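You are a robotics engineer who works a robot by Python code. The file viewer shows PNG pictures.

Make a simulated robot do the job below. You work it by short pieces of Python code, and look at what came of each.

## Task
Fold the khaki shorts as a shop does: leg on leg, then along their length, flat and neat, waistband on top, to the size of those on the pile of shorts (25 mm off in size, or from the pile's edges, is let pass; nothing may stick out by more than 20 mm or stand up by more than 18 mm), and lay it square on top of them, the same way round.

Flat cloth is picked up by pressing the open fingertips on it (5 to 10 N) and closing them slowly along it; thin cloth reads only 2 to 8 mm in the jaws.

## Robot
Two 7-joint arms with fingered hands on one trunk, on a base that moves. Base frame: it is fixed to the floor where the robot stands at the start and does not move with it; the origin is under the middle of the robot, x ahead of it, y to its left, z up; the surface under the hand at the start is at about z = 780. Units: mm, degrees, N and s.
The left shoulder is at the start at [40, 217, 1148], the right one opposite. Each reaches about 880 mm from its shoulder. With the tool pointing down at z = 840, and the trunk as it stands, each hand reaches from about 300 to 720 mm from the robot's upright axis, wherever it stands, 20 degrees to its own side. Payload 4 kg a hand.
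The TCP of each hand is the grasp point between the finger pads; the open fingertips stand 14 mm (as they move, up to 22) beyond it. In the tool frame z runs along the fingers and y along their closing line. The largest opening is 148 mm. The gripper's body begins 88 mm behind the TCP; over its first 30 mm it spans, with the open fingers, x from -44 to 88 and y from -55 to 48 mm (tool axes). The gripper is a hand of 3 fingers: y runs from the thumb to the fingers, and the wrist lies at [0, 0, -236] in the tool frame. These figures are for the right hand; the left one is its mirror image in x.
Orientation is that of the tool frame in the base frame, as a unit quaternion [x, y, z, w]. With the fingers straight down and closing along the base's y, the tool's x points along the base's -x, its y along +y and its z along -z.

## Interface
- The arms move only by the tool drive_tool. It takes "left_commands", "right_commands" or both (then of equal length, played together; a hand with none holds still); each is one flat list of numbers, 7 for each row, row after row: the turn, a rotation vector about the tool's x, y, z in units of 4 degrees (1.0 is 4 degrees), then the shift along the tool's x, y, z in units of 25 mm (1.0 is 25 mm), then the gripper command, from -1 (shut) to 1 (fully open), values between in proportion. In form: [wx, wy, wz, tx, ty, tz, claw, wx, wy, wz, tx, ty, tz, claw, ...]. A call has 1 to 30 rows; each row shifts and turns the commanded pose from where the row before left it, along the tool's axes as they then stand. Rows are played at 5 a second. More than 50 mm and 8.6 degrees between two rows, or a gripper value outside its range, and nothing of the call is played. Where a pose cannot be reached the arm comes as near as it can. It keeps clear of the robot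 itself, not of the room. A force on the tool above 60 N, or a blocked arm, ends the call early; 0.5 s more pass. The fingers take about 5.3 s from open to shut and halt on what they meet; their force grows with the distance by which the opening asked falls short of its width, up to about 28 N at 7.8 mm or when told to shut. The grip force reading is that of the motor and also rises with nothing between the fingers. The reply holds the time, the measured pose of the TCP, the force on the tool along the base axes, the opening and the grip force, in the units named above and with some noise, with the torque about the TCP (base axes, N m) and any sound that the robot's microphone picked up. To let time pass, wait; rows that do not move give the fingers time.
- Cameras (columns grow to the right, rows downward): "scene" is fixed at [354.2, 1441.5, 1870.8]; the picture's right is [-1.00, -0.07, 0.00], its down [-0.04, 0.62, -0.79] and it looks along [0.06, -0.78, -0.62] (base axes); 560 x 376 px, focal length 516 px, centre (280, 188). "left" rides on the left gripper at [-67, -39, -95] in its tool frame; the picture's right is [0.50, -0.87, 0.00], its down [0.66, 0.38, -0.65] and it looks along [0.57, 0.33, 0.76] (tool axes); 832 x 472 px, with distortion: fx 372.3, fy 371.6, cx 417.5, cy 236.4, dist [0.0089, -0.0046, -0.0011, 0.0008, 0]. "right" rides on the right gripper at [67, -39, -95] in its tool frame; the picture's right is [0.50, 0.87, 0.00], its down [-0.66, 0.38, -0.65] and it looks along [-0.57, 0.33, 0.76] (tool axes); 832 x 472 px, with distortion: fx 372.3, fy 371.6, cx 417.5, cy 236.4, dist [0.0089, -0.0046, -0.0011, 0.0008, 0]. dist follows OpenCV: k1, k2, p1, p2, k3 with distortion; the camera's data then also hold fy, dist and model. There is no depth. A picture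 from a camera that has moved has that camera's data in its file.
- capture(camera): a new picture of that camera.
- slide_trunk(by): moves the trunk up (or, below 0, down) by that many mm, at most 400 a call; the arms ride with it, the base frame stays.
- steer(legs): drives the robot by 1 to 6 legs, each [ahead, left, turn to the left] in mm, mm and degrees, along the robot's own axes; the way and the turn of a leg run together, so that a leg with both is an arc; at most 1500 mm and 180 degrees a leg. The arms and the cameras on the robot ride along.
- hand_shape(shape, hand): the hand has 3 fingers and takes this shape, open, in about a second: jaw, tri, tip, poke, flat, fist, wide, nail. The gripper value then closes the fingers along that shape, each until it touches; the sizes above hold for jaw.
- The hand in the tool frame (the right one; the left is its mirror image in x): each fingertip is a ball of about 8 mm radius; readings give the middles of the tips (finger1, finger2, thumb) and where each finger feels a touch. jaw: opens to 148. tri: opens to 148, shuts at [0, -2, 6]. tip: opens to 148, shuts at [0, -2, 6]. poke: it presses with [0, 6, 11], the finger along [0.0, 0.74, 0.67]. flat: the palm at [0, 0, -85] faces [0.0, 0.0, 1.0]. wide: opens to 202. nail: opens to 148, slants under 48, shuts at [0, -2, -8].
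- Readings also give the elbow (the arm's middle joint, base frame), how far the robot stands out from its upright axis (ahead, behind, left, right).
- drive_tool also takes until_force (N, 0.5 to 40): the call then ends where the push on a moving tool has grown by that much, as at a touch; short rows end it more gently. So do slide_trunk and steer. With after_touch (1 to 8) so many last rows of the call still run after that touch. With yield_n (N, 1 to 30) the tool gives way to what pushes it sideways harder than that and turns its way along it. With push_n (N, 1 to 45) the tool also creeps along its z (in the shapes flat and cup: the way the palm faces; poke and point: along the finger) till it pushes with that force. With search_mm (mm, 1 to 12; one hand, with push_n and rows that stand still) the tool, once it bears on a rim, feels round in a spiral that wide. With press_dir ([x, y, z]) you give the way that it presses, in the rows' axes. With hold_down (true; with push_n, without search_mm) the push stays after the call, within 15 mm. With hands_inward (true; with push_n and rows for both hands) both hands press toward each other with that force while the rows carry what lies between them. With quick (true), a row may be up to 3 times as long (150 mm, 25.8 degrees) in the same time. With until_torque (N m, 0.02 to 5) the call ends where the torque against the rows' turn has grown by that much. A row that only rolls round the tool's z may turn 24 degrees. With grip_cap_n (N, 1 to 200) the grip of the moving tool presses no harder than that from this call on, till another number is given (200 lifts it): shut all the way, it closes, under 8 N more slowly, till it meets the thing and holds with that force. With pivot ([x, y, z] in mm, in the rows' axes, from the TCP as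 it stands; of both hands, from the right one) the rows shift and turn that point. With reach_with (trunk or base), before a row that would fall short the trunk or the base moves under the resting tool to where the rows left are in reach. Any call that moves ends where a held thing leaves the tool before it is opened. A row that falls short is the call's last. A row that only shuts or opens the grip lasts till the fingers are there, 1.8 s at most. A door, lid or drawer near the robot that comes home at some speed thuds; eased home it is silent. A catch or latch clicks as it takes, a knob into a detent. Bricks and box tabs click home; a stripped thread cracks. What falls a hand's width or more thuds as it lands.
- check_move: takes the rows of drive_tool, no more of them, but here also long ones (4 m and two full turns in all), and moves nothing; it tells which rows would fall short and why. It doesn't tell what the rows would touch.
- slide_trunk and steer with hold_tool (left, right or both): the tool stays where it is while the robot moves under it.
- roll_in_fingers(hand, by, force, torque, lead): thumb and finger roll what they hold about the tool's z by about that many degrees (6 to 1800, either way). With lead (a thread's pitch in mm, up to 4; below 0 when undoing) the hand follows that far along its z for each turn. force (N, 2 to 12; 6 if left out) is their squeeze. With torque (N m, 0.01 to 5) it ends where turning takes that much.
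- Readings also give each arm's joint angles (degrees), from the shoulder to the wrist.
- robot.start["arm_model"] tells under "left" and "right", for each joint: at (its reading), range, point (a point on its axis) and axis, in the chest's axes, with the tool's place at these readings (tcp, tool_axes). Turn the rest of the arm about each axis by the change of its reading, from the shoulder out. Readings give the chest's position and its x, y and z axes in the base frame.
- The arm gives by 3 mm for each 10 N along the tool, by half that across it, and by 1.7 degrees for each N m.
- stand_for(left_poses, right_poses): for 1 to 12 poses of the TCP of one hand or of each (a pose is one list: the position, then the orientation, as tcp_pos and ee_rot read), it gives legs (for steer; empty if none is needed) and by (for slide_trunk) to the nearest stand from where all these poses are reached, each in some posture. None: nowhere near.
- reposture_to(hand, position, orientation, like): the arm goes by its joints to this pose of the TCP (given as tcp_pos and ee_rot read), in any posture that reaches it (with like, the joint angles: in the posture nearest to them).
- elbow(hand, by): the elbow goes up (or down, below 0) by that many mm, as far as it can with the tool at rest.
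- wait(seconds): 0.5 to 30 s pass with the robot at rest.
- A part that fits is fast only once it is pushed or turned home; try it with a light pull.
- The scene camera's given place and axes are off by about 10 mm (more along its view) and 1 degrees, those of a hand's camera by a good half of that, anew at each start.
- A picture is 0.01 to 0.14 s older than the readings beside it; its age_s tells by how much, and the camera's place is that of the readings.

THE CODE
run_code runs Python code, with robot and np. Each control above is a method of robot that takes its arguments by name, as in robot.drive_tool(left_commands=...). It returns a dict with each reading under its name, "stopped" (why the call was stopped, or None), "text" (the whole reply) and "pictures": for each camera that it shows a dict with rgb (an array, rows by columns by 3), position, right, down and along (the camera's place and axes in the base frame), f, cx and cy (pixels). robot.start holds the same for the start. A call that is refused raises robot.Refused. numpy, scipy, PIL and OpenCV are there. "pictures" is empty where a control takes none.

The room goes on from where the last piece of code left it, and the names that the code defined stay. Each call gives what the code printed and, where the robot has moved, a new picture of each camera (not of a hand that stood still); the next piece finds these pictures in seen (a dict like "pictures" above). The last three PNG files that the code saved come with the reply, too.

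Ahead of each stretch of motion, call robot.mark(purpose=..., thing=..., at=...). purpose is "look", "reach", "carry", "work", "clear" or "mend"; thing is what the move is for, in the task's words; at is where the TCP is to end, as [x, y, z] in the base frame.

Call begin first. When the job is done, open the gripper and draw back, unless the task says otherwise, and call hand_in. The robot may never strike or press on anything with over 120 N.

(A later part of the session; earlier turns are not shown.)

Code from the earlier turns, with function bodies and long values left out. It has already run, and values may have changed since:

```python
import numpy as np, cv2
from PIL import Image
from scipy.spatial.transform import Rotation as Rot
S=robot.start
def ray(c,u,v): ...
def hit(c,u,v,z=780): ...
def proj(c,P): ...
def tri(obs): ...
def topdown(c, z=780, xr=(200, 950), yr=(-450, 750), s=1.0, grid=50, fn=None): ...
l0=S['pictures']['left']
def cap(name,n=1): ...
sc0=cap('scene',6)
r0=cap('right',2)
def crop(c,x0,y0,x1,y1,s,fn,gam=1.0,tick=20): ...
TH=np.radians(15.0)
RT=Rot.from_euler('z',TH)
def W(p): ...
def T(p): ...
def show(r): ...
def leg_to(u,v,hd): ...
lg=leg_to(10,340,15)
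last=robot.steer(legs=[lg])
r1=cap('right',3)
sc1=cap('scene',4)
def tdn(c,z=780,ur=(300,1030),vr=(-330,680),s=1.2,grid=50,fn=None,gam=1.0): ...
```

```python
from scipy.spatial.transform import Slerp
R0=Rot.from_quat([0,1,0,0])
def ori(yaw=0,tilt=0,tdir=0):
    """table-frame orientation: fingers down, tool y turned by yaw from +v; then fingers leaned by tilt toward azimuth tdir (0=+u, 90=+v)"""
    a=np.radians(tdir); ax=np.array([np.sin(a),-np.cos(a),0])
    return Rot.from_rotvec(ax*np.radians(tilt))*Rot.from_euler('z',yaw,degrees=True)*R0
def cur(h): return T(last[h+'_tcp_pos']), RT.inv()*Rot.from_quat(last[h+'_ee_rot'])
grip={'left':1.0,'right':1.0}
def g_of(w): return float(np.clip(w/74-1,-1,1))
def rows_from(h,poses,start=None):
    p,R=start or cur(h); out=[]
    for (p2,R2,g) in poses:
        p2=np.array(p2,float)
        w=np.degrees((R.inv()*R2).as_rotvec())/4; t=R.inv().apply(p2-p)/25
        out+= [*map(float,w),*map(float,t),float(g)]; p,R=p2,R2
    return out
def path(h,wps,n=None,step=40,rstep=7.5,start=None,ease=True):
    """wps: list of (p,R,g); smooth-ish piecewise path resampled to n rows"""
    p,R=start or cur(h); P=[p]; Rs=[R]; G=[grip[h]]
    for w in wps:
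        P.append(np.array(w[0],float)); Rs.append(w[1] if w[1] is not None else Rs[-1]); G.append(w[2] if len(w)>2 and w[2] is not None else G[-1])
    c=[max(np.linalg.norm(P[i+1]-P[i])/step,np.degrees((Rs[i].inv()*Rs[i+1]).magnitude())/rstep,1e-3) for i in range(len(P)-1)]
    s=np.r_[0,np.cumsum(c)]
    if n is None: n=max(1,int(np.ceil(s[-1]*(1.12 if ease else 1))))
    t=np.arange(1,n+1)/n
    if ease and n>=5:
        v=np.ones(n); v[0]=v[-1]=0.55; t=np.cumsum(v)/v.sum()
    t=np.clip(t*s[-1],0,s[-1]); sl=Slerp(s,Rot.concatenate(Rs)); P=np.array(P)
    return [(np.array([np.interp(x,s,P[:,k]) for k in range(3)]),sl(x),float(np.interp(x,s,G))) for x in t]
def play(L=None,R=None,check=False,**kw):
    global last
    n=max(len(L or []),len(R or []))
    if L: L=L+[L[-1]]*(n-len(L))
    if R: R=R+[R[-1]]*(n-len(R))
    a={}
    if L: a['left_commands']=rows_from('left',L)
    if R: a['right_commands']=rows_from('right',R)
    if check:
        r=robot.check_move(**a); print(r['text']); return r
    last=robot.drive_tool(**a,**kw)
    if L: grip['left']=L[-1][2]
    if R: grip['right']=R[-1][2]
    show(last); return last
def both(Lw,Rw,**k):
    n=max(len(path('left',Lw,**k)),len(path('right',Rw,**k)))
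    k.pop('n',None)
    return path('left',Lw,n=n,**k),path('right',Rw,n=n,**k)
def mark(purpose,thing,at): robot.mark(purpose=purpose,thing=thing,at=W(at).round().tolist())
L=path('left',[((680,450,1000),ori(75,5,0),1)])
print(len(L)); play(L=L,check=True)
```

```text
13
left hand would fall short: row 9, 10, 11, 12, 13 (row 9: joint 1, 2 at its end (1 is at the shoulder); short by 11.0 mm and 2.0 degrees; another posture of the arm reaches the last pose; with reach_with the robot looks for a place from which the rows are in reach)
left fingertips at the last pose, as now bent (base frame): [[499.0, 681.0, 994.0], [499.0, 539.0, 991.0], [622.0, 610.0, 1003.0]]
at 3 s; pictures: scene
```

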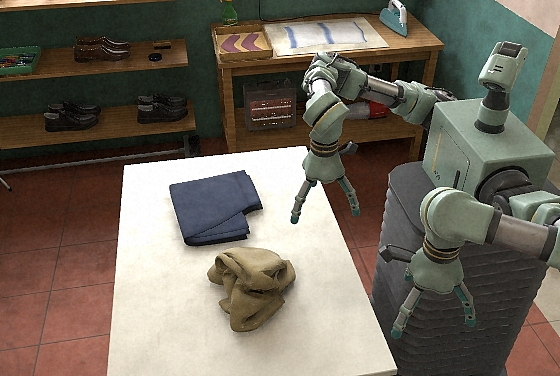

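```python
from scipy.optimize import least_squares
AM=S['arm_model']
def chest(r=None):
    r=r or last
    return np.array(r['chest position']),np.array(r['chest axes']).T
def fk(h,q,r=None,full=False):
    m=AM[h]; Rm=np.eye(3); t=np.zeros(3); pts=[]
    for i in range(7):
        a=np.array(m['axis'][i]); a/=np.linalg.norm(a); p=np.array(m['point'][i])
        pts.append(Rm@p+t)
        Ri=Rot.from_rotvec(a*np.radians(q[i]-m['at'][i])).as_matrix()
        t=t+Rm@(p-Ri@p); Rm=Rm@Ri
    cp,cR=chest(r); A=RT.inv().as_matrix()
    P=A@(cp+cR@(Rm@np.array(m['tcp'])+t)); R=A@cR@Rm@np.array(m['tool_axes']).T
    if full: return P,Rot.from_matrix(R),[A@(cp+cR@x) for x in pts]
    return P,Rot.from_matrix(R)
for h in ('left','right'):
    P,R,pts=fk(h,last[h+'_joint angles'],full=True); print(P,cur(h)[0],(R.inv()*cur(h)[1]).magnitude(),np.round(pts))
def ik(h,p,R,q0,wq=0.02,r=None):
    lo,hi=np.array(AM[h]['range']).T; q0=np.array(q0,float)
    def f(q):
        P,Q=fk(h,q,r); return np.r_[P-p,np.degrees((Q.inv()*R).as_rotvec())*4,(q-q0)*wq]
    s=least_squares(f,np.clip(q0,lo+3,hi-3),bounds=(lo+2,hi-2))
    e=f(s.x); return s.x,np.linalg.norm(e[:3]),np.linalg.norm(e[3:6])/4
rng=np.random.default_rng(0)
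for k in range(14):
    lo,hi=np.array(AM['left']['range']).T
    q,e,er=ik('left',np.array([680,450,1000.]),ori(75,5,0),lo+(hi-lo)*rng.random(7))
    if e<3: print(q.round(),round(e,1),round(er,1),fk('left',q,full=True)[2][3].round())
```

```text
[ 328.89628154  725.24787116 1097.5916432 ] [ 333.23003507  727.44065993 1094.9       ] 0.0041987411984857805 [[  49.  484. 1148.]
 [  49.  554. 1148.]
 [  54.  652. 1196.]
 [  95.  876. 1317.]
 [ 181.  841. 1333.]
 [ 329.  725. 1333.]
 [ 329.  725. 1278.]]
[ 452.49716565  402.91921684 1110.32509596] [ 456.63844818  405.22083811 1107.4       ] 0.00431931275799472 [[  47.  191. 1148.]
 [  47.  121. 1148.]
 [ 147.  116. 1194.]
 [ 379.  136. 1302.]
 [ 421.  217. 1324.]
 [ 452.  402. 1346.]
 [ 452.  402. 1291.]]
[ 84.   1. -37.  40. 162. 145. -49.] 0.0 0.0 [ 415.  541. 1135.]
[ 111.  -19.  145.   36. -113.  -93. -170.] 2.5 0.9 [ 386.  452. 1250.]
[ 111.  -19.  145.   36. -113.  -93. -170.] 2.5 0.9 [ 386.  452. 1250.]
[112. -20. 145.  40.  14.  90. -47.] 0.0 0.0 [ 381.  445. 1259.]
[ 109.    4. -127.   40.  -81.   94.  -16.] 0.1 0.0 [ 402.  557. 1248.]
[ 108.    5. -127.   40.  -82.   95.  -16.] 0.1 0.0 [ 402.  558. 1247.]
at 3 s; pictures: none, as the robot has not moved
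```

```python
def repost(h,p,R,like=None):
    global last
    a=dict(hand=h,position=W(p).tolist(),orientation=(RT*R).as_quat().tolist())
    if like is not None: a['like']=[float(x) for x in like]
    last=robot.reposture_to(**a); show(last); return last
Rr=path('right',[((620,170,1010),ori(75,0,0),1)])
play(R=Rr,check=True)
mark('reach','khaki shorts',(620,170,1010))
play(R=Rr)
q,e,er=ik('left',np.array([675,455,1000.]),ori(75,5,0),[105,15,-112,43,-82,95,-16]); print(q,e,er)
mark('reach','khaki shorts',(675,455,1000))
repost('left',(675,455,1000),ori(75,5,0),q)
```

```text
every row is in reach
right fingertips at the last pose, as now bent (base frame): [[513.0, 253.0, 1006.0], [513.0, 395.0, 1006.0], [636.0, 324.0, 1006.0]]
left uvz [ 333.   728.2 1094.6] z [-0. -0. -1.] y [ 0.  1. -0.] F [-0.5 -0.2  0.5] w 148.0 g 0.1 q [-5.4, 115.9, 23.5, 120.9, -94.8, 110.0, -87.7]
right uvz [ 619.3  169.6 1011.3] z [ 0.   -0.01 -1.  ] y [-0.97  0.26 -0.01] F [ 1.9 -1.9  1.3] w 148.0 g 0.1 q [108.2, 21.5, -107.4, 64.7, -104.6, 106.5, 21.2]
t 7.0 stopped None base [  9.8 333.6] 14.7 chest z 1147.3
[ 107.63661035    7.64107698 -119.95567843   44.15844196  -89.90450321
   96.37977486  -13.32089943] 0.0003112553174443443 0.00032665364005339623
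left uvz [ 674.7  455.  1000.2] z [ 0.09 -0.   -1.  ] y [-0.96  0.26 -0.08] F [-2.6 -0.3 -2.2] w 148.0 g 0.1 q [108.5, 8.9, -119.0, 47.6, -90.9, 95.8, -10.9]
right uvz [ 619.   168.3 1011.6] z [ 0. -0. -1.] y [-0.97  0.26 -0.01] F [ 1.5 -1.8  1. ] w 148.0 g 0.1 q [108.2, 21.9, -106.9, 65.5, -105.2, 106.8, 21.7]
t 13.1 stopped None base [  9.8 333.6] 14.7 chest z 1148.1
at 13 s; pictures: scene, right, left
```

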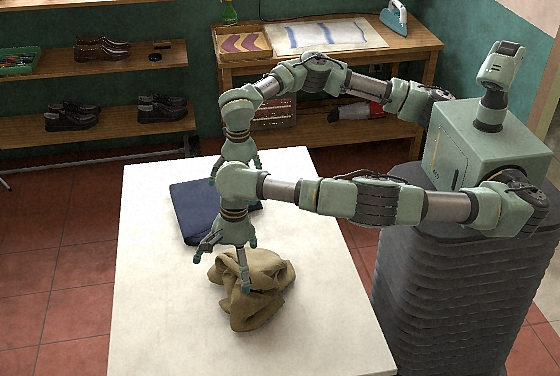

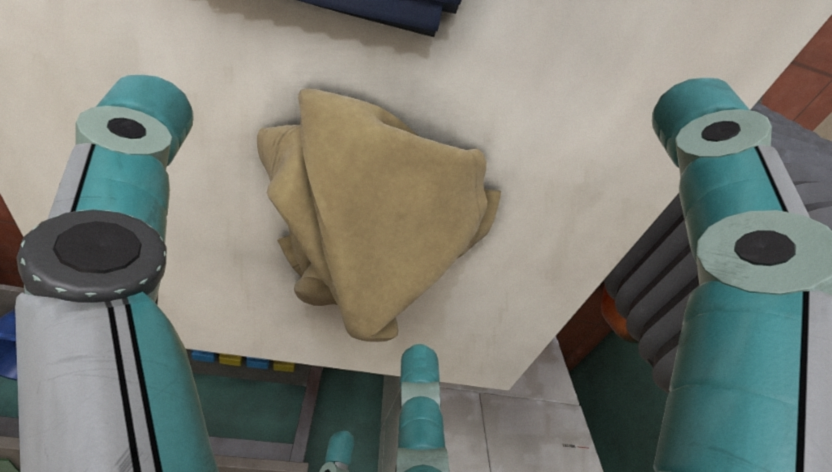

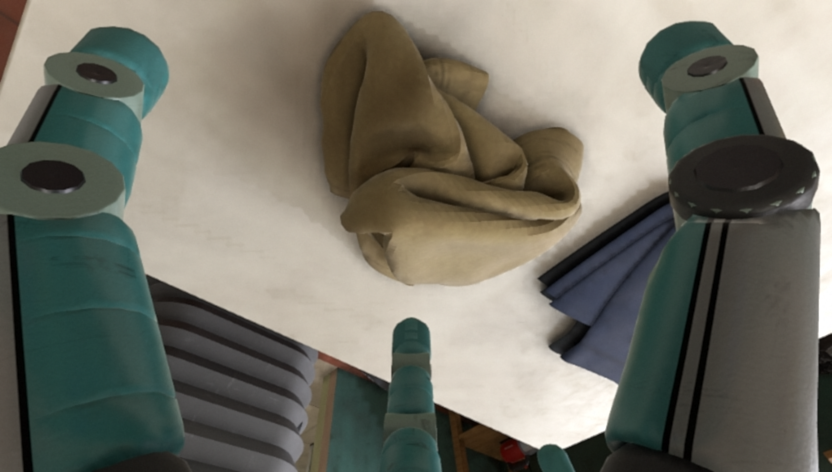

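```python
r2=cap('right',4); l2=cap('left',4); sc2=cap('scene',3)
crop(l2,310,0,600,295,4,'a.png',0.65,20)
crop(r2,245,75,515,350,4,'b.png',0.8,20)
crop(l2,410,40,595,225,6,'c.png',0.6,20)
```

```text
at 13 s; pictures: a.png, b.png, c.png
```

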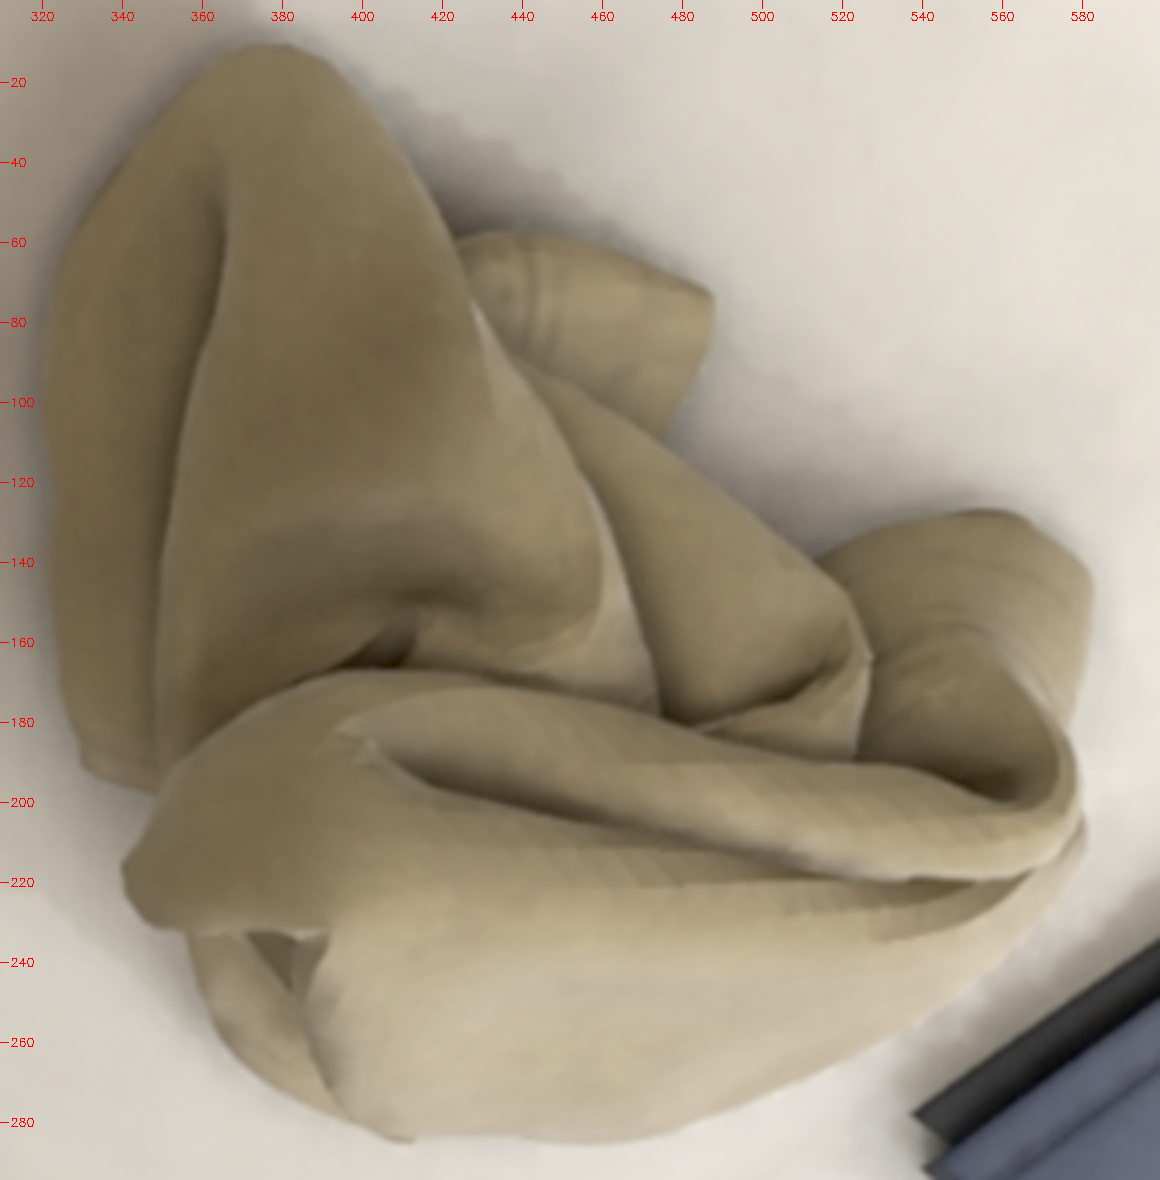

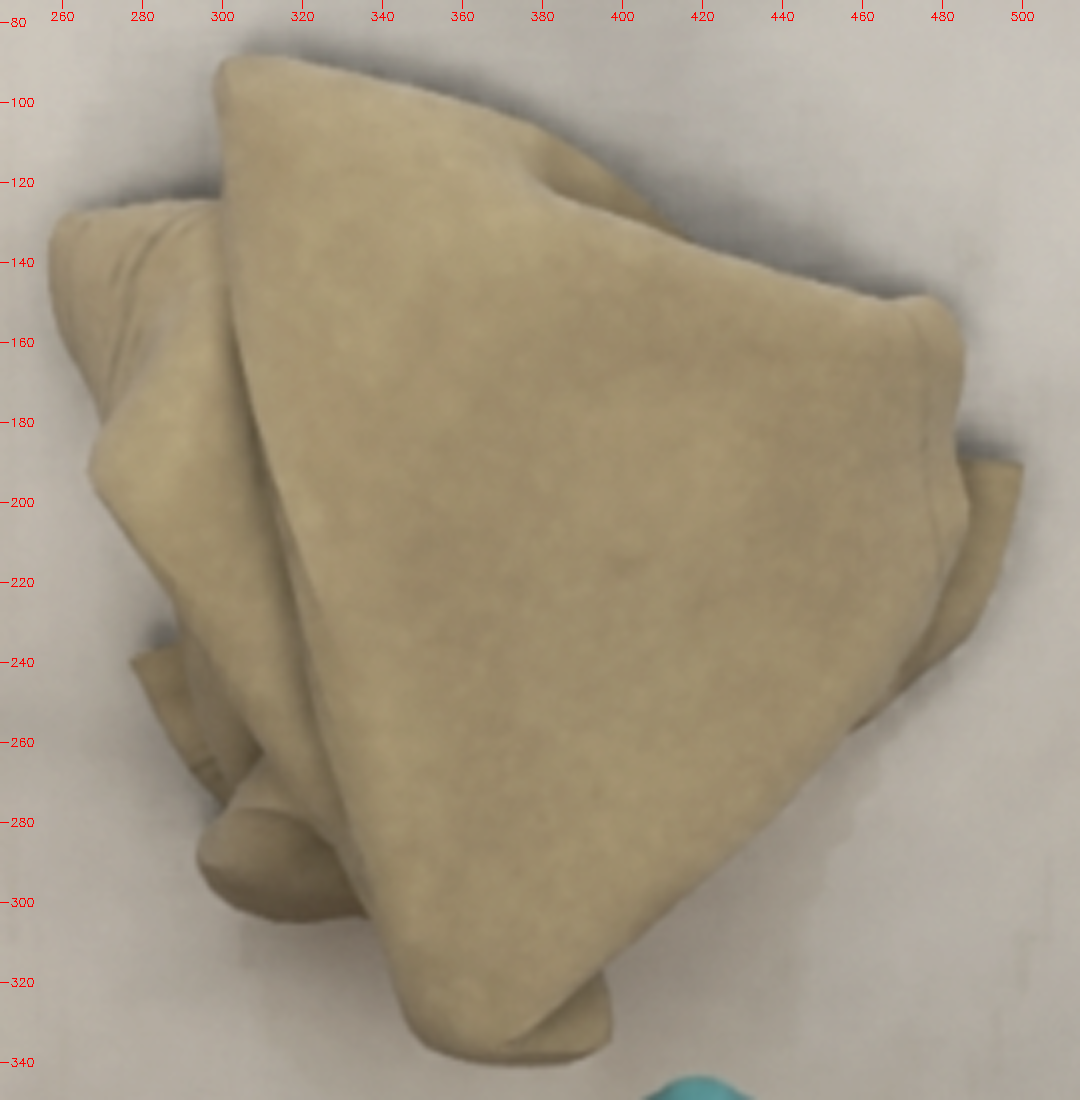

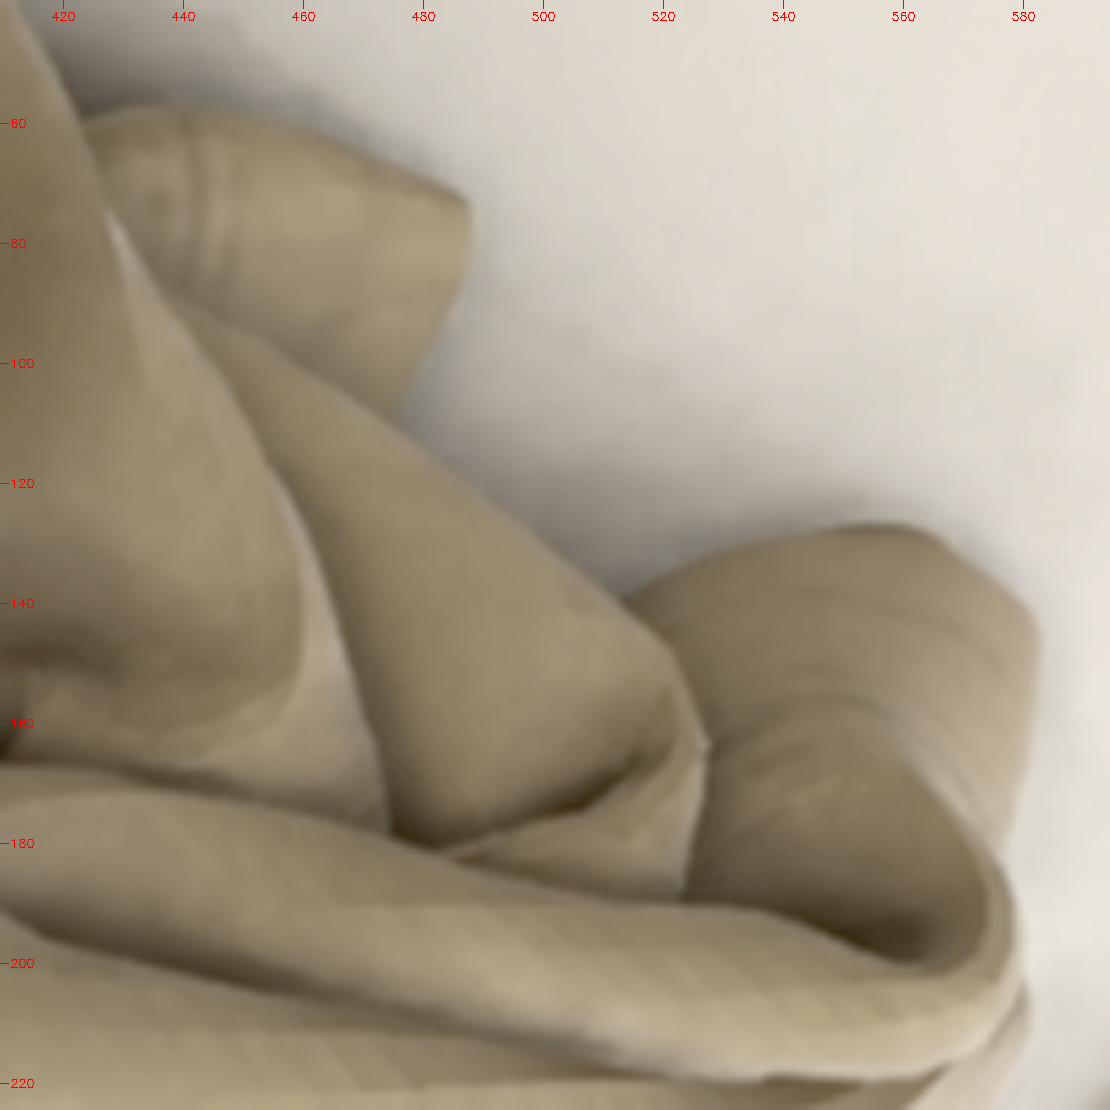

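```python
from scipy.ndimage import map_coordinates, gaussian_filter
CAL={'scene':np.zeros(6),'left':np.zeros(6),'right':np.zeros(6)}
def adj(c,name,x=None):
    x=CAL[name] if x is None else x
    M=np.stack([c['right'],c['down'],c['along']],1)
    U,_,Vt=np.linalg.svd(M); M=U@Vt
    M2=M@Rot.from_rotvec(np.radians(x[3:])).as_matrix()
    d=dict(c); d['position']=T(c['position']+M@x[:3]); M2=RT.inv().as_matrix()@M2
    d['right'],d['down'],d['along']=M2.T
    return d
# edge samples: (camera, name, edge id, p0, p1) rough pixel ends
E=[(sc1,'scene','far',(123,168),(106,372)),(sc1,'scene','right',(127,165),(300,147)),(sc1,'scene','near',(312,162),(394,362)),
   (r0,'right','right',(131,5),(139,65)),(r0,'right','right',(172,220),(188,305)),(r0,'right','far',(200,318),(395,346)),(r0,'right','far',(445,352),(650,381)),
   (r1,'right','far',(170,290),(385,351)),(r1,'right','left',(440,307),(690,42)),(r1,'right','near',(670,3),(692,25)),
   (r2,'right','left',(195,350),(395,374)),(r2,'right','left',(445,381),(503,388)),(r2,'right','near',(518,380),(672,205)),(r2,'right','near',(760,96),(828,20)),
   (l0,'left','near',(302,247),(545,10)),(l0,'left','left',(145,173),(286,250)),
   (l2,'left','near',(155,279),(385,378)),(l2,'left','near',(440,400),(530,438)),(l2,'left','left',(27,5),(3,80))]
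EO=[]
for c,nm,e,p0,p1 in E:
    g=gaussian_filter(c['rgb'].astype(float).mean(2),0.7); p0=np.array(p0,float);p1=np.array(p1,float)
    d=(p1-p0)/np.linalg.norm(p1-p0); n=np.array([-d[1],d[0]]); pts=[]
    for t in np.linspace(0,1,25):
        s=np.arange(-5,5.01,.25); q=p0+t*(p1-p0)+s[:,None]*n
        v=np.abs(np.gradient(map_coordinates(g,[q[:,1],q[:,0]],order=3,mode='nearest'))); pts.append(q[v.argmax()])
    pts=np.array(pts); tt=(pts-p0)@d; off=(pts-p0)@n
    s=least_squares(lambda k:k[0]+k[1]*tt-off,[np.median(off),0],loss='soft_l1',f_scale=.3).x
    EO.append((c,nm,e,[p0+d*t+n*(s[0]+s[1]*t) for t in (tt[0],tt[-1])]))
PO={'wR':[(r0,'right',276,121),(sc1,'scene',243.8,169.6)],
    'fR':[(r0,'right',301.5,286.5),(sc1,'scene',169.2,184.6)],
    'fL':[(r0,'right',473,298),(sc1,'scene',184.3,238)],
    'hem1':[(r0,'right',516,195),(sc1,'scene',247.8,227.3),(l2,'left',550.5,305)],
    'hem2':[(r0,'right',525.5,202.5),(sc1,'scene',249,232.5),(l2,'left',541,291.5)],
    'hem3':[(r0,'right',527.5,197.5),(sc1,'scene',246.7,238.3),(l2,'left',537.5,278),(r2,'right',434,36.5)],
    'A':[(l2,'left',487.5,73),(r2,'right',277.5,240),(sc1,'scene',218.2,301.5)],
    'H':[(r2,'right',500,190.5),(sc1,'scene',288.3,259.7)],
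    'H2':[(r1,'right',383.5,104.5),(sc1,'scene',284.3,301.5),(l2,'left',331,191)]}
names=list(PO); P0=[tri([(adj(c,n),u,v) for c,n,u,v in PO[k]])[0] for k in names]
def res(x,verb=False):
    cal={'scene':x[:6],'left':x[6:12],'right':x[12:18]}; tb=dict(zip(('near','far','right','left'),x[18:22])); ang=np.radians(x[22]); z=x[23]
    r=[x[:3]/10,x[3:6]/1,x[6:9]/4,x[9:12]/.6,x[12:15]/4,x[15:18]/.6,[(z-780)/3]]
    for c,nm,e,pp in EO:
        a=adj(c,nm,cal[nm]); rr=[]
        for p in pp:
            Q=hit(a,*p,z); uu=Q[0]*np.cos(ang)+Q[1]*np.sin(ang); vv=-Q[0]*np.sin(ang)+Q[1]*np.cos(ang)
            rr.append(((uu if e in('near','far') else vv)-tb[e])/(1+np.linalg.norm(Q-a['position'])/500))
        r.append(rr)
        if verb: print(nm,e,np.round(rr,1))
    for i,k in enumerate(names):
        for c,nm,u,v in PO[k]:
            rr=(proj(adj(c,nm,cal[nm]),x[24+3*i:27+3*i])-[u,v])/(0.7 if nm=='scene' else 1.5); r.append(rr)
            if verb: print(k,nm,rr.round(1))
    return np.concatenate([np.ravel(a) for a in r])
s=least_squares(res,np.r_[np.zeros(18),325,1017,-320,660,0,780,np.ravel(P0)],loss='soft_l1'); x=s.x; res(x,True)
print(x[:24].round(2)); 
for i,k in enumerate(names): print(k,x[24+3*i:27+3*i].round(1))
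```

```text
scene far [-0.5 -0.5]
scene right [-0.2 -0.2]
scene near [-0.1 -0. ]
right right [0.2 0.1]
right right [-0.  -0.1]
right far [-0.2  0.1]
right far [0.1 0.4]
right far [0.  0.3]
right left [0.4 0.2]
right near [-0.1 -0.1]
right left [ 0.8 -0.1]
right left [-0.5 -0.8]
right near [0.5 0.1]
right near [-0.  -0.1]
left near [-0.2 -0.2]
left left [ 1.1 -0.9]
left near [ 0.6 -0.1]
left near [-1.   0.6]
left left [-0.1  0. ]
wR right [-0.   0.1]
wR scene [0.1 0.1]
fR right [ 0.1 -0.1]
fR scene [-0.1 -0.1]
fL right [ 0.3 -0.4]
fL scene [-0.3 -0.2]
hem1 right [-0.6  1.1]
hem1 scene [ 0.8 -0.4]
hem1 left [-0.6 -0.5]
hem2 right [ 0.9 -1.7]
hem2 scene [-1.4  0.3]
hem2 left [0.6 0.5]
hem3 right [-0.1 -0.2]
hem3 scene [ 0.5 -0. ]
hem3 left [0.1 0.2]
hem3 right [-0.4  0. ]
A left [-0.   0.2]
A right [-0.4 -0. ]
A scene [0.1 0.3]
H right [-0.1 -0. ]
H scene [ 0.1 -0.1]
H2 right [0.6 0.1]
H2 scene [ 0.2 -0.2]
H2 left [ 0.6 -0.1]
[ 1.61000e+00 -4.14000e+00 -8.07000e+00  4.00000e-02 -6.30000e-01
 -2.70000e-01  4.03000e+00  3.57000e+00  8.30000e-01 -8.50000e-01
  2.40000e-01  5.20000e-01 -5.02000e+00 -2.37000e+00 -1.58000e+00
  4.20000e-01  1.01000e+00 -1.30000e-01  3.22610e+02  1.00516e+03
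 -3.25530e+02  6.54940e+02  5.30000e-01  7.78810e+02]
wR [ 579.  -173.4  802.9]
fR [ 839.5 -125.1  809.9]
fL [799.1 144.7 807.3]
hem1 [602.7 126.8 802.4]
hem2 [606.6 146.7 797.2]
hem3 [611.3 154.  781.5]
A [719.1 392.4 791.5]
H [504.7 269.6 785.8]
H2 [543.8 414.8 780.8]
at 13 s; pictures: none, as the robot has not moved
```

```python
CAL={'scene':x[:6].copy(),'left':x[6:12].copy(),'right':x[12:18].copy()}
ZT=779
def look(name,n=2): 
    c=adj(cap(name,n),name); return c
def td(c,z=ZT+5,ur=(300,1030),vr=(-330,680),s=1.2,grid=50,fn=None,gam=1.0):
    c2=dict(c)
    if gam!=1: c2['rgb']=(255*(c['rgb']/255.)**gam).astype(np.uint8)
    return topdown(c2,z,ur,vr,s,grid,fn)
L2=adj(l2,'left');R2=adj(r2,'right');SC2=adj(sc1,'scene')
td(L2,791,(600,800),(200,500),4,20,'a.png',0.7)
td(R2,791,(600,800),(200,500),4,20,'b.png',0.7)
print(tri([(L2,378,11),(R2,310,302),(SC2,236,331)]))
print(tri([(L2,527,164),(R2,267,190),(SC2,222.5,273)]))
print(tri([(L2,580,205),(R2,303,91),(SC2,216,257)]))
print(tri([(L2,560,128),(R2,258,140),(SC2,207,274)]))
print(robot.check_move.__doc__, robot.hand_shape.__doc__)
```

```text
(array([682.67489787, 487.79486545, 788.47134496]), [9.539636895755335, 9.075681675877405, 3.4215144562019892])
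(array([706.43983625, 312.80070019, 814.9529634 ]), [10.673621051046677, 18.102307307866365, 7.556934539080475])
(array([707.07229803, 220.89485655, 788.32746651]), [2.9357096697559326, 2.1833657108411177, 4.626388729528159])
(array([740.92810902, 286.33721847, 776.17023787]), [12.057505111173846, 4.418509094159871, 9.36762401261274])
None None
at 13 s; pictures: a.png, b.png
```

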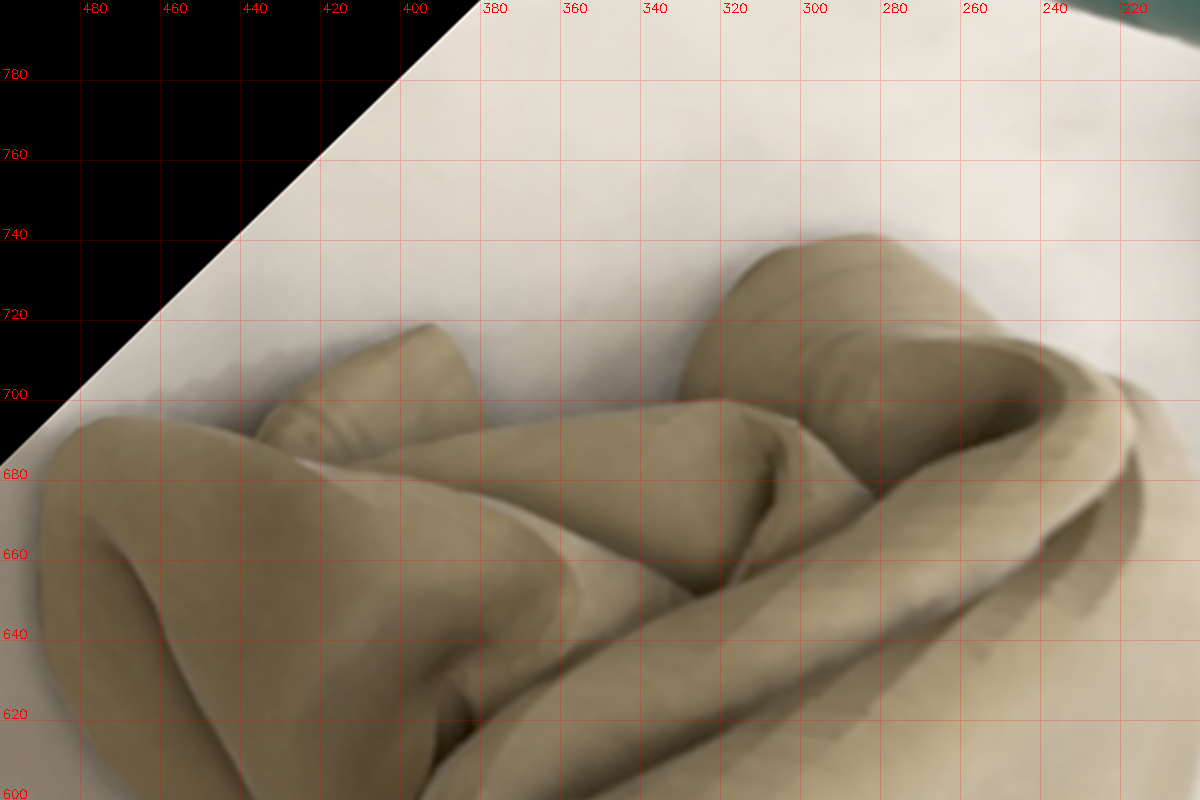

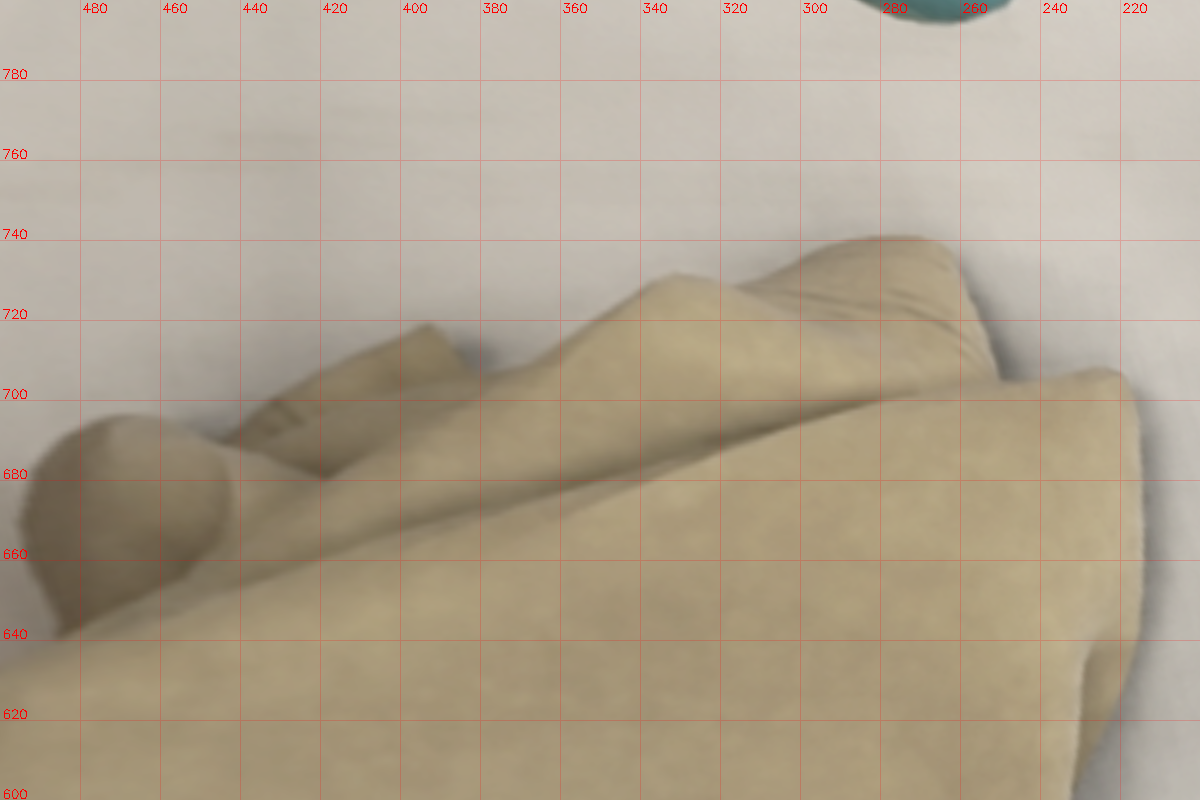

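```python
def sil(c,u,v,b):
    d=ray(c,u,v)[:2]; d/=np.linalg.norm(d); n=np.array([-d[1],d[0]]); k=(c['position'][:2]-b)@n
    n=n*np.sign(k); return round(abs(k)),round(np.degrees(np.arctan2(n[1],n[0])))
b0=T([1.8,2.3,0])[:2]; b1=np.array([9.8,333.6]); SC0=adj(sc0,'scene')
for uv in [(358,135),(349,235),(503,145),(462,300)]: print('sc0',sil(SC0,*uv,b0),'(heading -15)')
for uv in [(388,175),(372,295),(548,262),(497,365)]: print('sc1',sil(SC2,*uv,b1))
for uv in [(605,283),(640,232),(655,380)]: print('r2',sil(R2,*uv,b1))
for uv in [(315,370),(305,440)]: print('l2',sil(L2,*uv,b1))
L0=adj(l0,'left')
for uv in [(562,20),(590,100)]: print('l0',sil(L0,*uv,b0))
crop(sc1,340,130,560,376,4,'a.png',0.6,20)
```

```text
sc0 (217, -20) (heading -15)
sc0 (211, -21) (heading -15)
sc0 (227, 143) (heading -15)
sc0 (253, 142) (heading -15)
sc1 (233, -25)
sc1 (223, -25)
sc1 (225, 133)
sc1 (214, 134)
r2 (221, 50)
r2 (118, 59)
r2 (224, 50)
l2 (209, -60)
l2 (211, -60)
l0 (114, 104)
l0 (196, 95)
at 13 s; pictures: a.png
```

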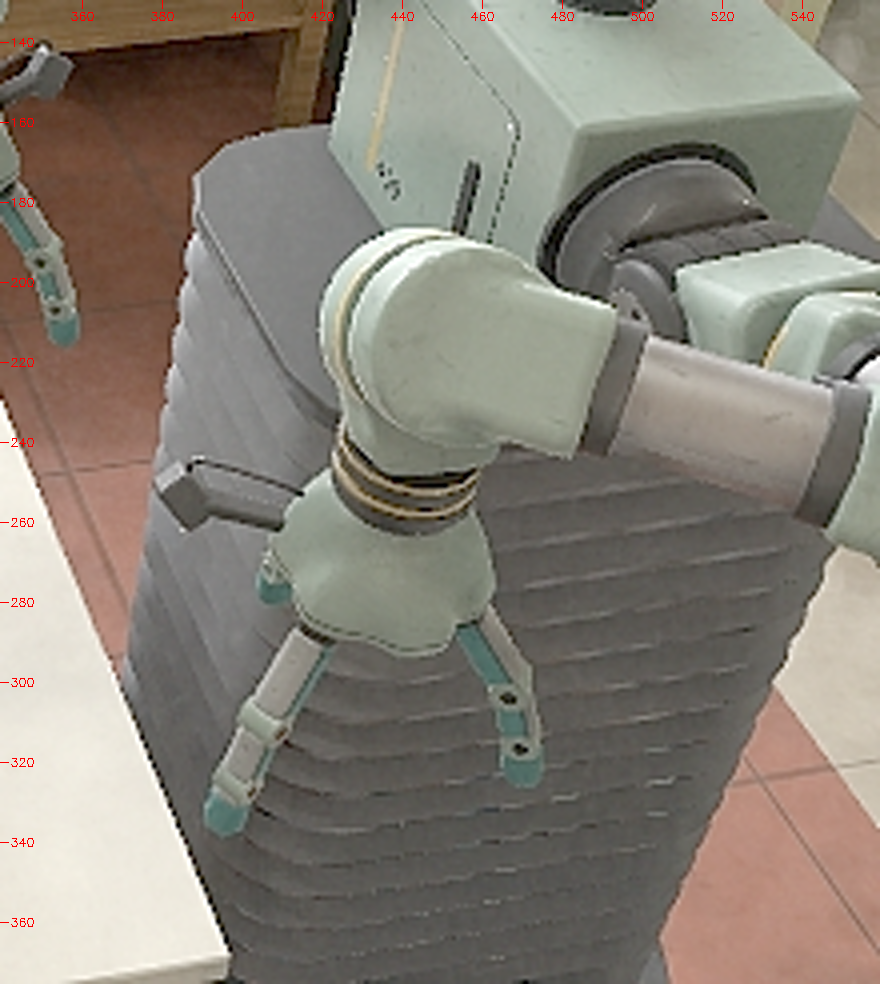

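```python
mark('reach','waistband corner of the khaki shorts',(712,399,870))
last=robot.steer(legs=[leg_to(42,345,4)]); show(last)
L=path('left',[((712,399,870),ori(75),g_of(46))],n=17)
r=play(L=L,check=True)
if 'every row' in r['text']: play(L=L); print(last['left_fingertips'])
```

```text
left uvz [718.1 339.8 999. ] z [ 0.08 -0.01 -1.  ] y [-0.9   0.43 -0.08] F [-2.9  0.9 -1.2] w 148.0 g 0.2 q [108.4, 8.8, -119.0, 47.5, -90.9, 95.9, -10.9]
right uvz [ 610.5   69.1 1010.3] z [-0. -0. -1.] y [-0.9   0.44  0.  ] F [ 2.2 -1.6  0.9] w 148.0 g 0.0 q [108.1, 21.7, -106.9, 64.9, -105.0, 107.0, 21.3]
t 14.7 stopped None base [ 39.3 350.7] 3.9 chest z 1148.1
every row is in reach
left fingertips at the last pose, as now bent (base frame): [[543.0, 640.0, 864.0], [543.0, 498.0, 865.0], [666.0, 569.0, 865.0]]
left uvz [711.8 398.6 870.6] z [-0.   -0.01 -1.  ] y [-0.97  0.26 -0.  ] F [-2.9  0.9 -1.6] w 45.9 g 0.1 q [97.1, 15.7, -119.4, 51.6, -92.0, 86.8, 1.2]
right uvz [ 609.5   69.6 1010.9] z [-0. -0. -1.] y [-0.9   0.44 -0.  ] F [ 1.1 -1.6  0.9] w 148.0 g 0.0 q [108.1, 21.8, -106.9, 65.1, -105.0, 106.9, 21.4]
t 19.4 stopped None base [ 39.2 350.7] 3.9 chest z 1148.1
[[-25.7, 15.0, 5.7], [26.0, 14.8, 5.8], [0.6, -31.4, 6.0]]
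at 19 s; pictures: scene, right, left
```

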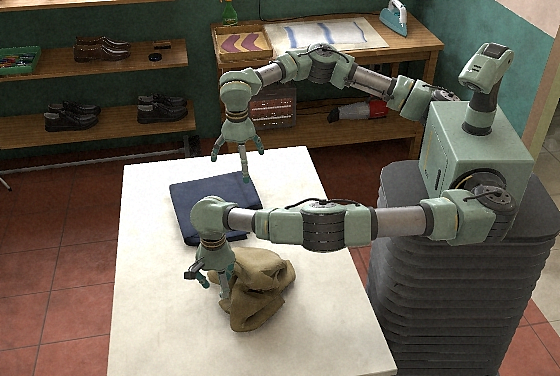

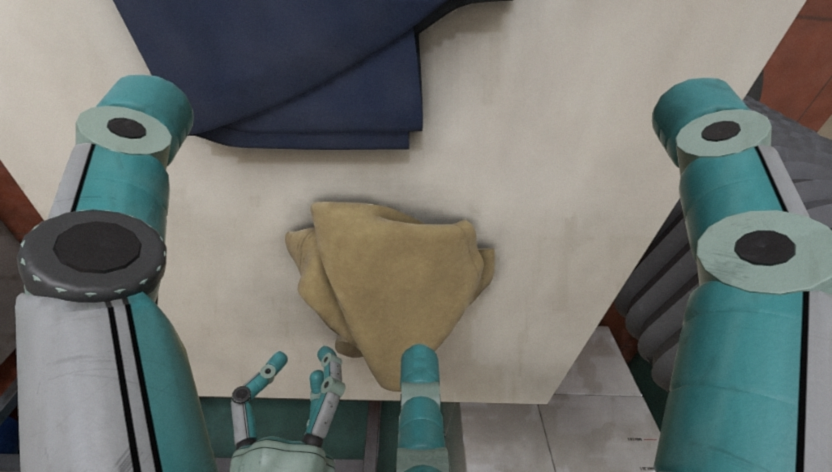

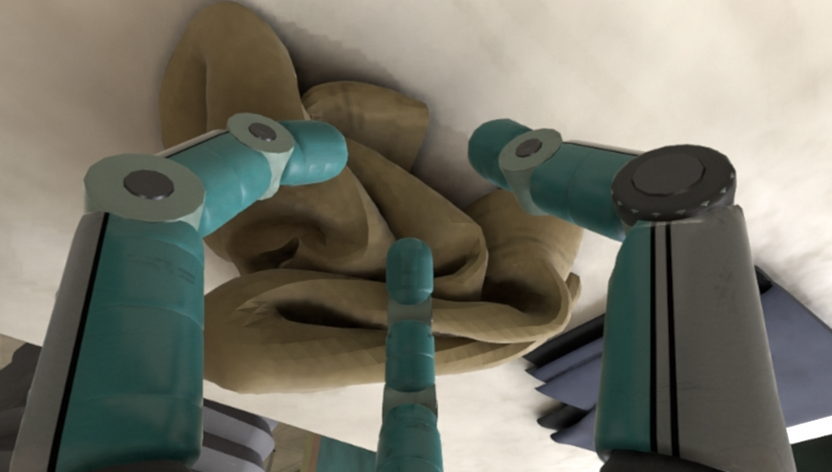

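```python
L3=look('left',3); R3=look('right',2)
def tips(h,p=None,R=None,w=None):
    if p is None: p,R=cur(h)
    if w is None: t=np.array(last[h+'_fingertips'])
    else:
        r=8+w/2*0.98; t=np.array([[-.866*r,.5*r,6],[.866*r,.5*r,6],[0,-r,6]])
    return np.array(p)+R.apply(t)
def overlay(c,pts,rad=8,col=(255,0,0)):
    d=dict(c); im=c['rgb'].copy()
    for P in pts:
        uv=proj(c,P); r=c['f']*rad/((P-c['position'])@c['along'])
        cv2.circle(im,tuple(int(round(a)) for a in uv),int(r),col,1)
    d['rgb']=im; return d
print(tri([(L3,428,103),(L2,487.5,73)]))
print('fold',tri([(L3,486,240),(L2,527,164)]), tri([(L3,305,105),(L2,424,62)]))
o=overlay(L3,tips('left',(704,400,795),ori(75),40))
crop(o,270,50,520,260,5,'a.png',0.65,20)
td(L3,791,(640,760),(320,480),7,10,'b.png',0.7)
```

```text
(array([719.31875192, 389.4274971 , 780.83991537]), [0.6614984349052817, 0.6614984349053726])
fold (array([695.45653174, 316.78281482, 810.86296467]), [2.1783547857405607, 2.178354785740458]) (array([691.45454605, 437.9628301 , 811.76604544]), [1.762152663735439, 1.7621526637355542])
at 19 s; pictures: a.png, b.png
```

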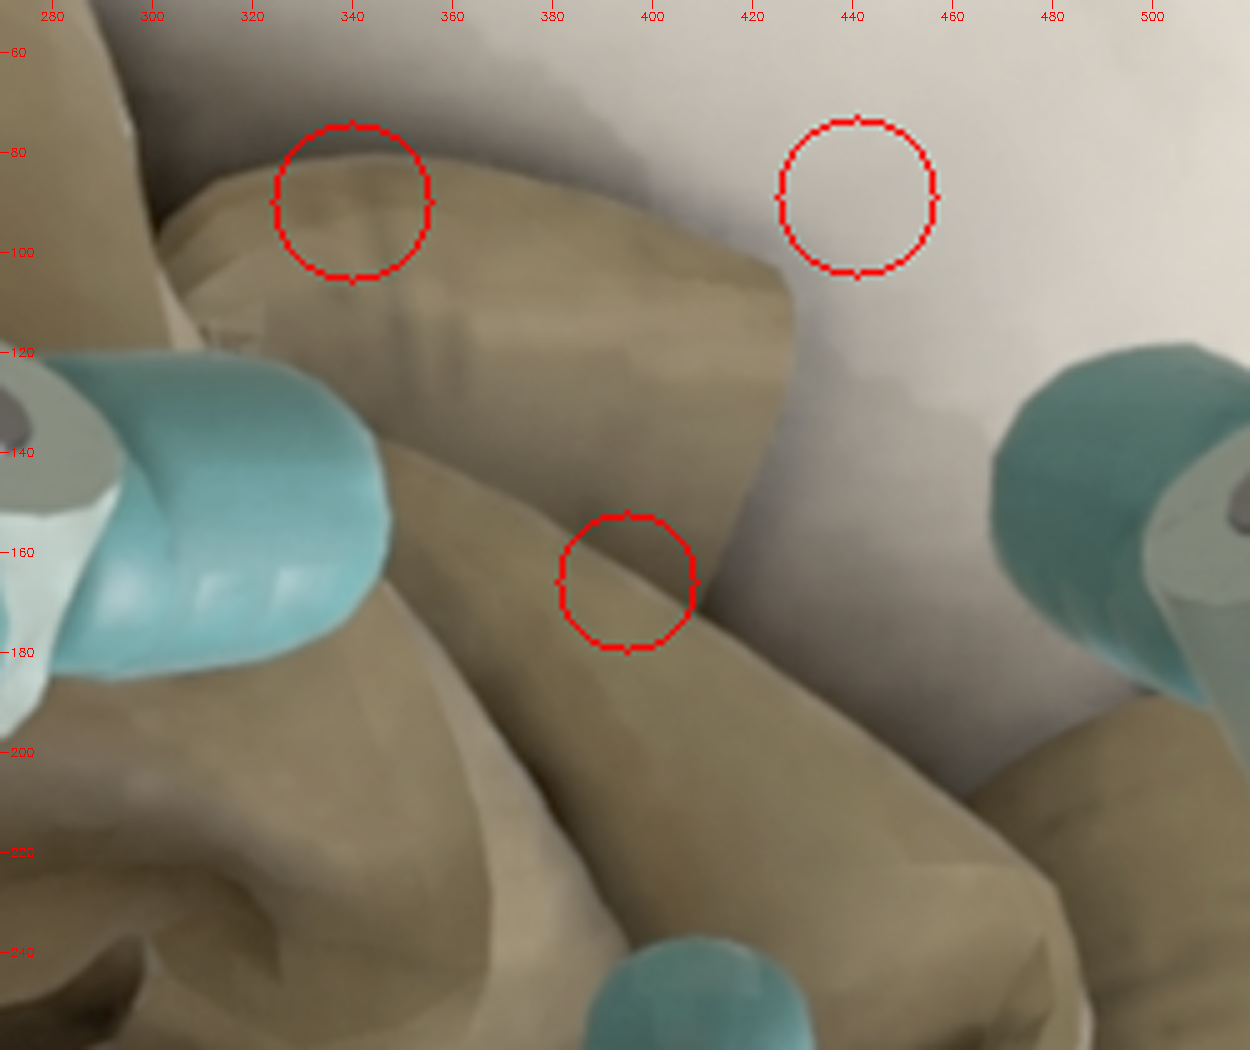

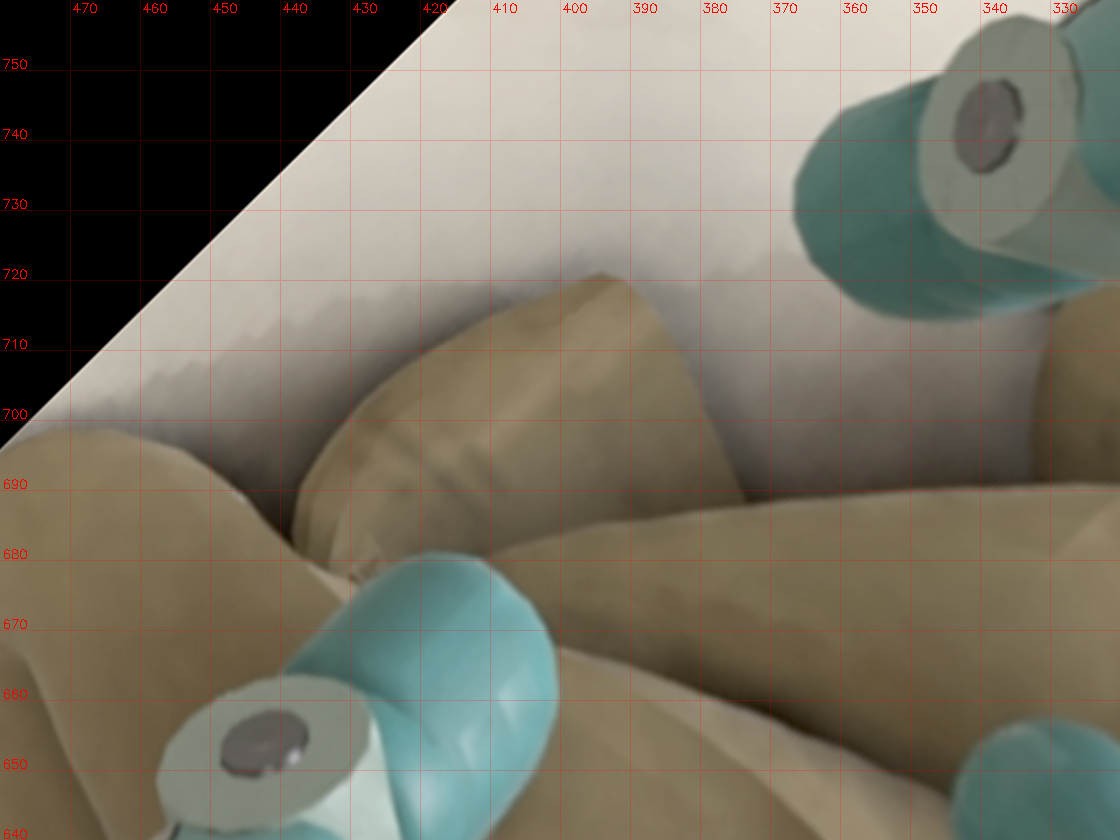

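```python
mark('reach','waistband corner of the khaki shorts',(703,402,793))
g=g_of(44)
L=path('left',[((713,402,812),ori(98),g),((703,402,800),ori(98),g)],n=7)
play(L=L)
p,R=cur('left')
play(L=[(p,R,g)]*5,push_n=6)
print(last['text'])
```

```text
left uvz [703.2 402.2 800.9] z [-0.  0. -1.] y [-0.99 -0.14  0.  ] F [-2.5  1.1  0.2] w 45.1 g 0.1 q [90.3, 15.7, -119.1, 51.4, -93.8, 80.3, 27.9]
right uvz [ 609.4   69.6 1011.1] z [-0. -0. -1.] y [-0.9   0.44 -0.  ] F [ 1.7 -1.9  0.3] w 148.0 g 0.1 q [108.1, 21.8, -106.9, 65.1, -105.0, 106.9, 21.4]
t 21.4 stopped None base [ 39.2 350.7] 3.9 chest z 1148.2
left uvz [703.  401.9 797.2] z [-0.  0. -1.] y [-0.99 -0.14  0.  ] F [-2.2  0.9  5.6] w 44.6 g 0.2 q [89.8, 15.4, -119.1, 50.6, -93.7, 80.3, 27.5]
right uvz [ 609.1   69.5 1011. ] z [-0. -0. -1.] y [-0.9   0.44 -0.  ] F [ 1.7 -2.1  0.7] w 148.0 g 0.2 q [108.0, 21.7, -106.9, 65.0, -105.0, 106.9, 21.3]
t 23.1 stopped None base [ 39.2 350.7] 3.9 chest z 1148.2
clock: 23.1
left_tcp_pos: [575.0, 570.1, 797.2]
left_ee_rot: [0.833, -0.553, -0.003, 0.0]
left_wrist_force: [-2.4, 0.3, 5.6]
left_mean force: [-2.63, 0.06, 3.76]
left_moment: [-0.09, -0.43, -0.08]
left_gripper_width: 44.6
left_grip_force: 0.2
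left_shape: jaw
left_fingertips: [[-25.2, 14.9, 6.2], [26.0, 14.8, 5.8], [0.2, -29.6, 6.3]]
left_joint angles: [89.8, 15.4, -119.1, 50.6, -93.7, 80.3, 27.5]
left_elbow: [326.0, 664.0, 1133.0]
right_tcp_pos: [570.4, 224.8, 1011.0]
right_ee_rot: [-0.637, 0.771, -0.001, -0.001]
right_wrist_force: [2.2, -1.6, 0.7]
right_mean force: [2.11, -1.66, 0.51]
right_moment: [0.19, 0.26, 0.07]
right_gripper_width: 148.0
right_grip_force: 0.2
right_shape: jaw
right_fingertips: [[71.1, 40.9, 6.1], [-70.6, 40.8, 6.0], [-0.3, -81.6, 6.0]]
right_joint angles: [108.0, 21.7, -106.9, 65.0, -105.0, 106.9, 21.3]
right_elbow: [346.0, 51.0, 1249.0]
left joints allow a turn about the tool's z of: [200.0, -140.0]
trunk travel left (down, up): [-319.0, 186.0]
robot x, y, heading: [-52.9, 348.9, 3.9]
stands out: [710.0, 280.0, 370.0, 400.0]
chest position: [-45.6, 348.3, 1148.2]
chest axes: [[0.9975, 0.0706, -0.005], [-0.0706, 0.9975, 0.0003], [0.005, 0.0, 1.0]]
at 23 s; pictures: scene, left
```

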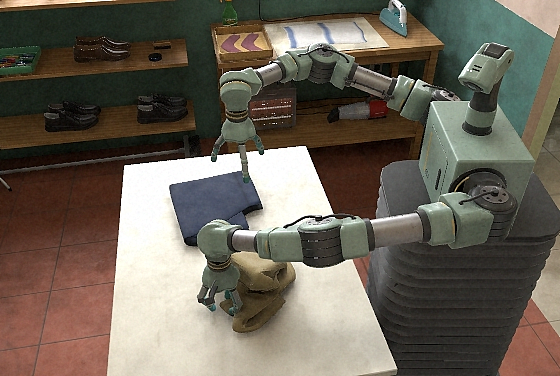

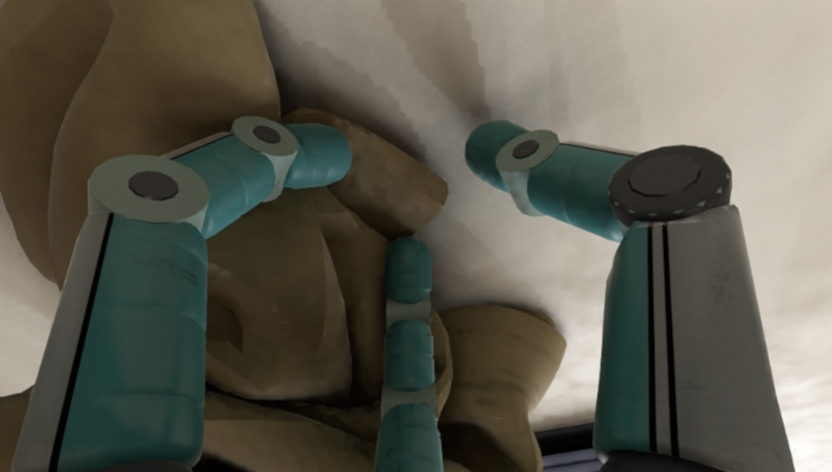

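```python
L4=look('left',4)
crop(L4,260,90,520,330,4.5,'a.png',0.5,20)
```

```text
at 23 s; pictures: a.png
```

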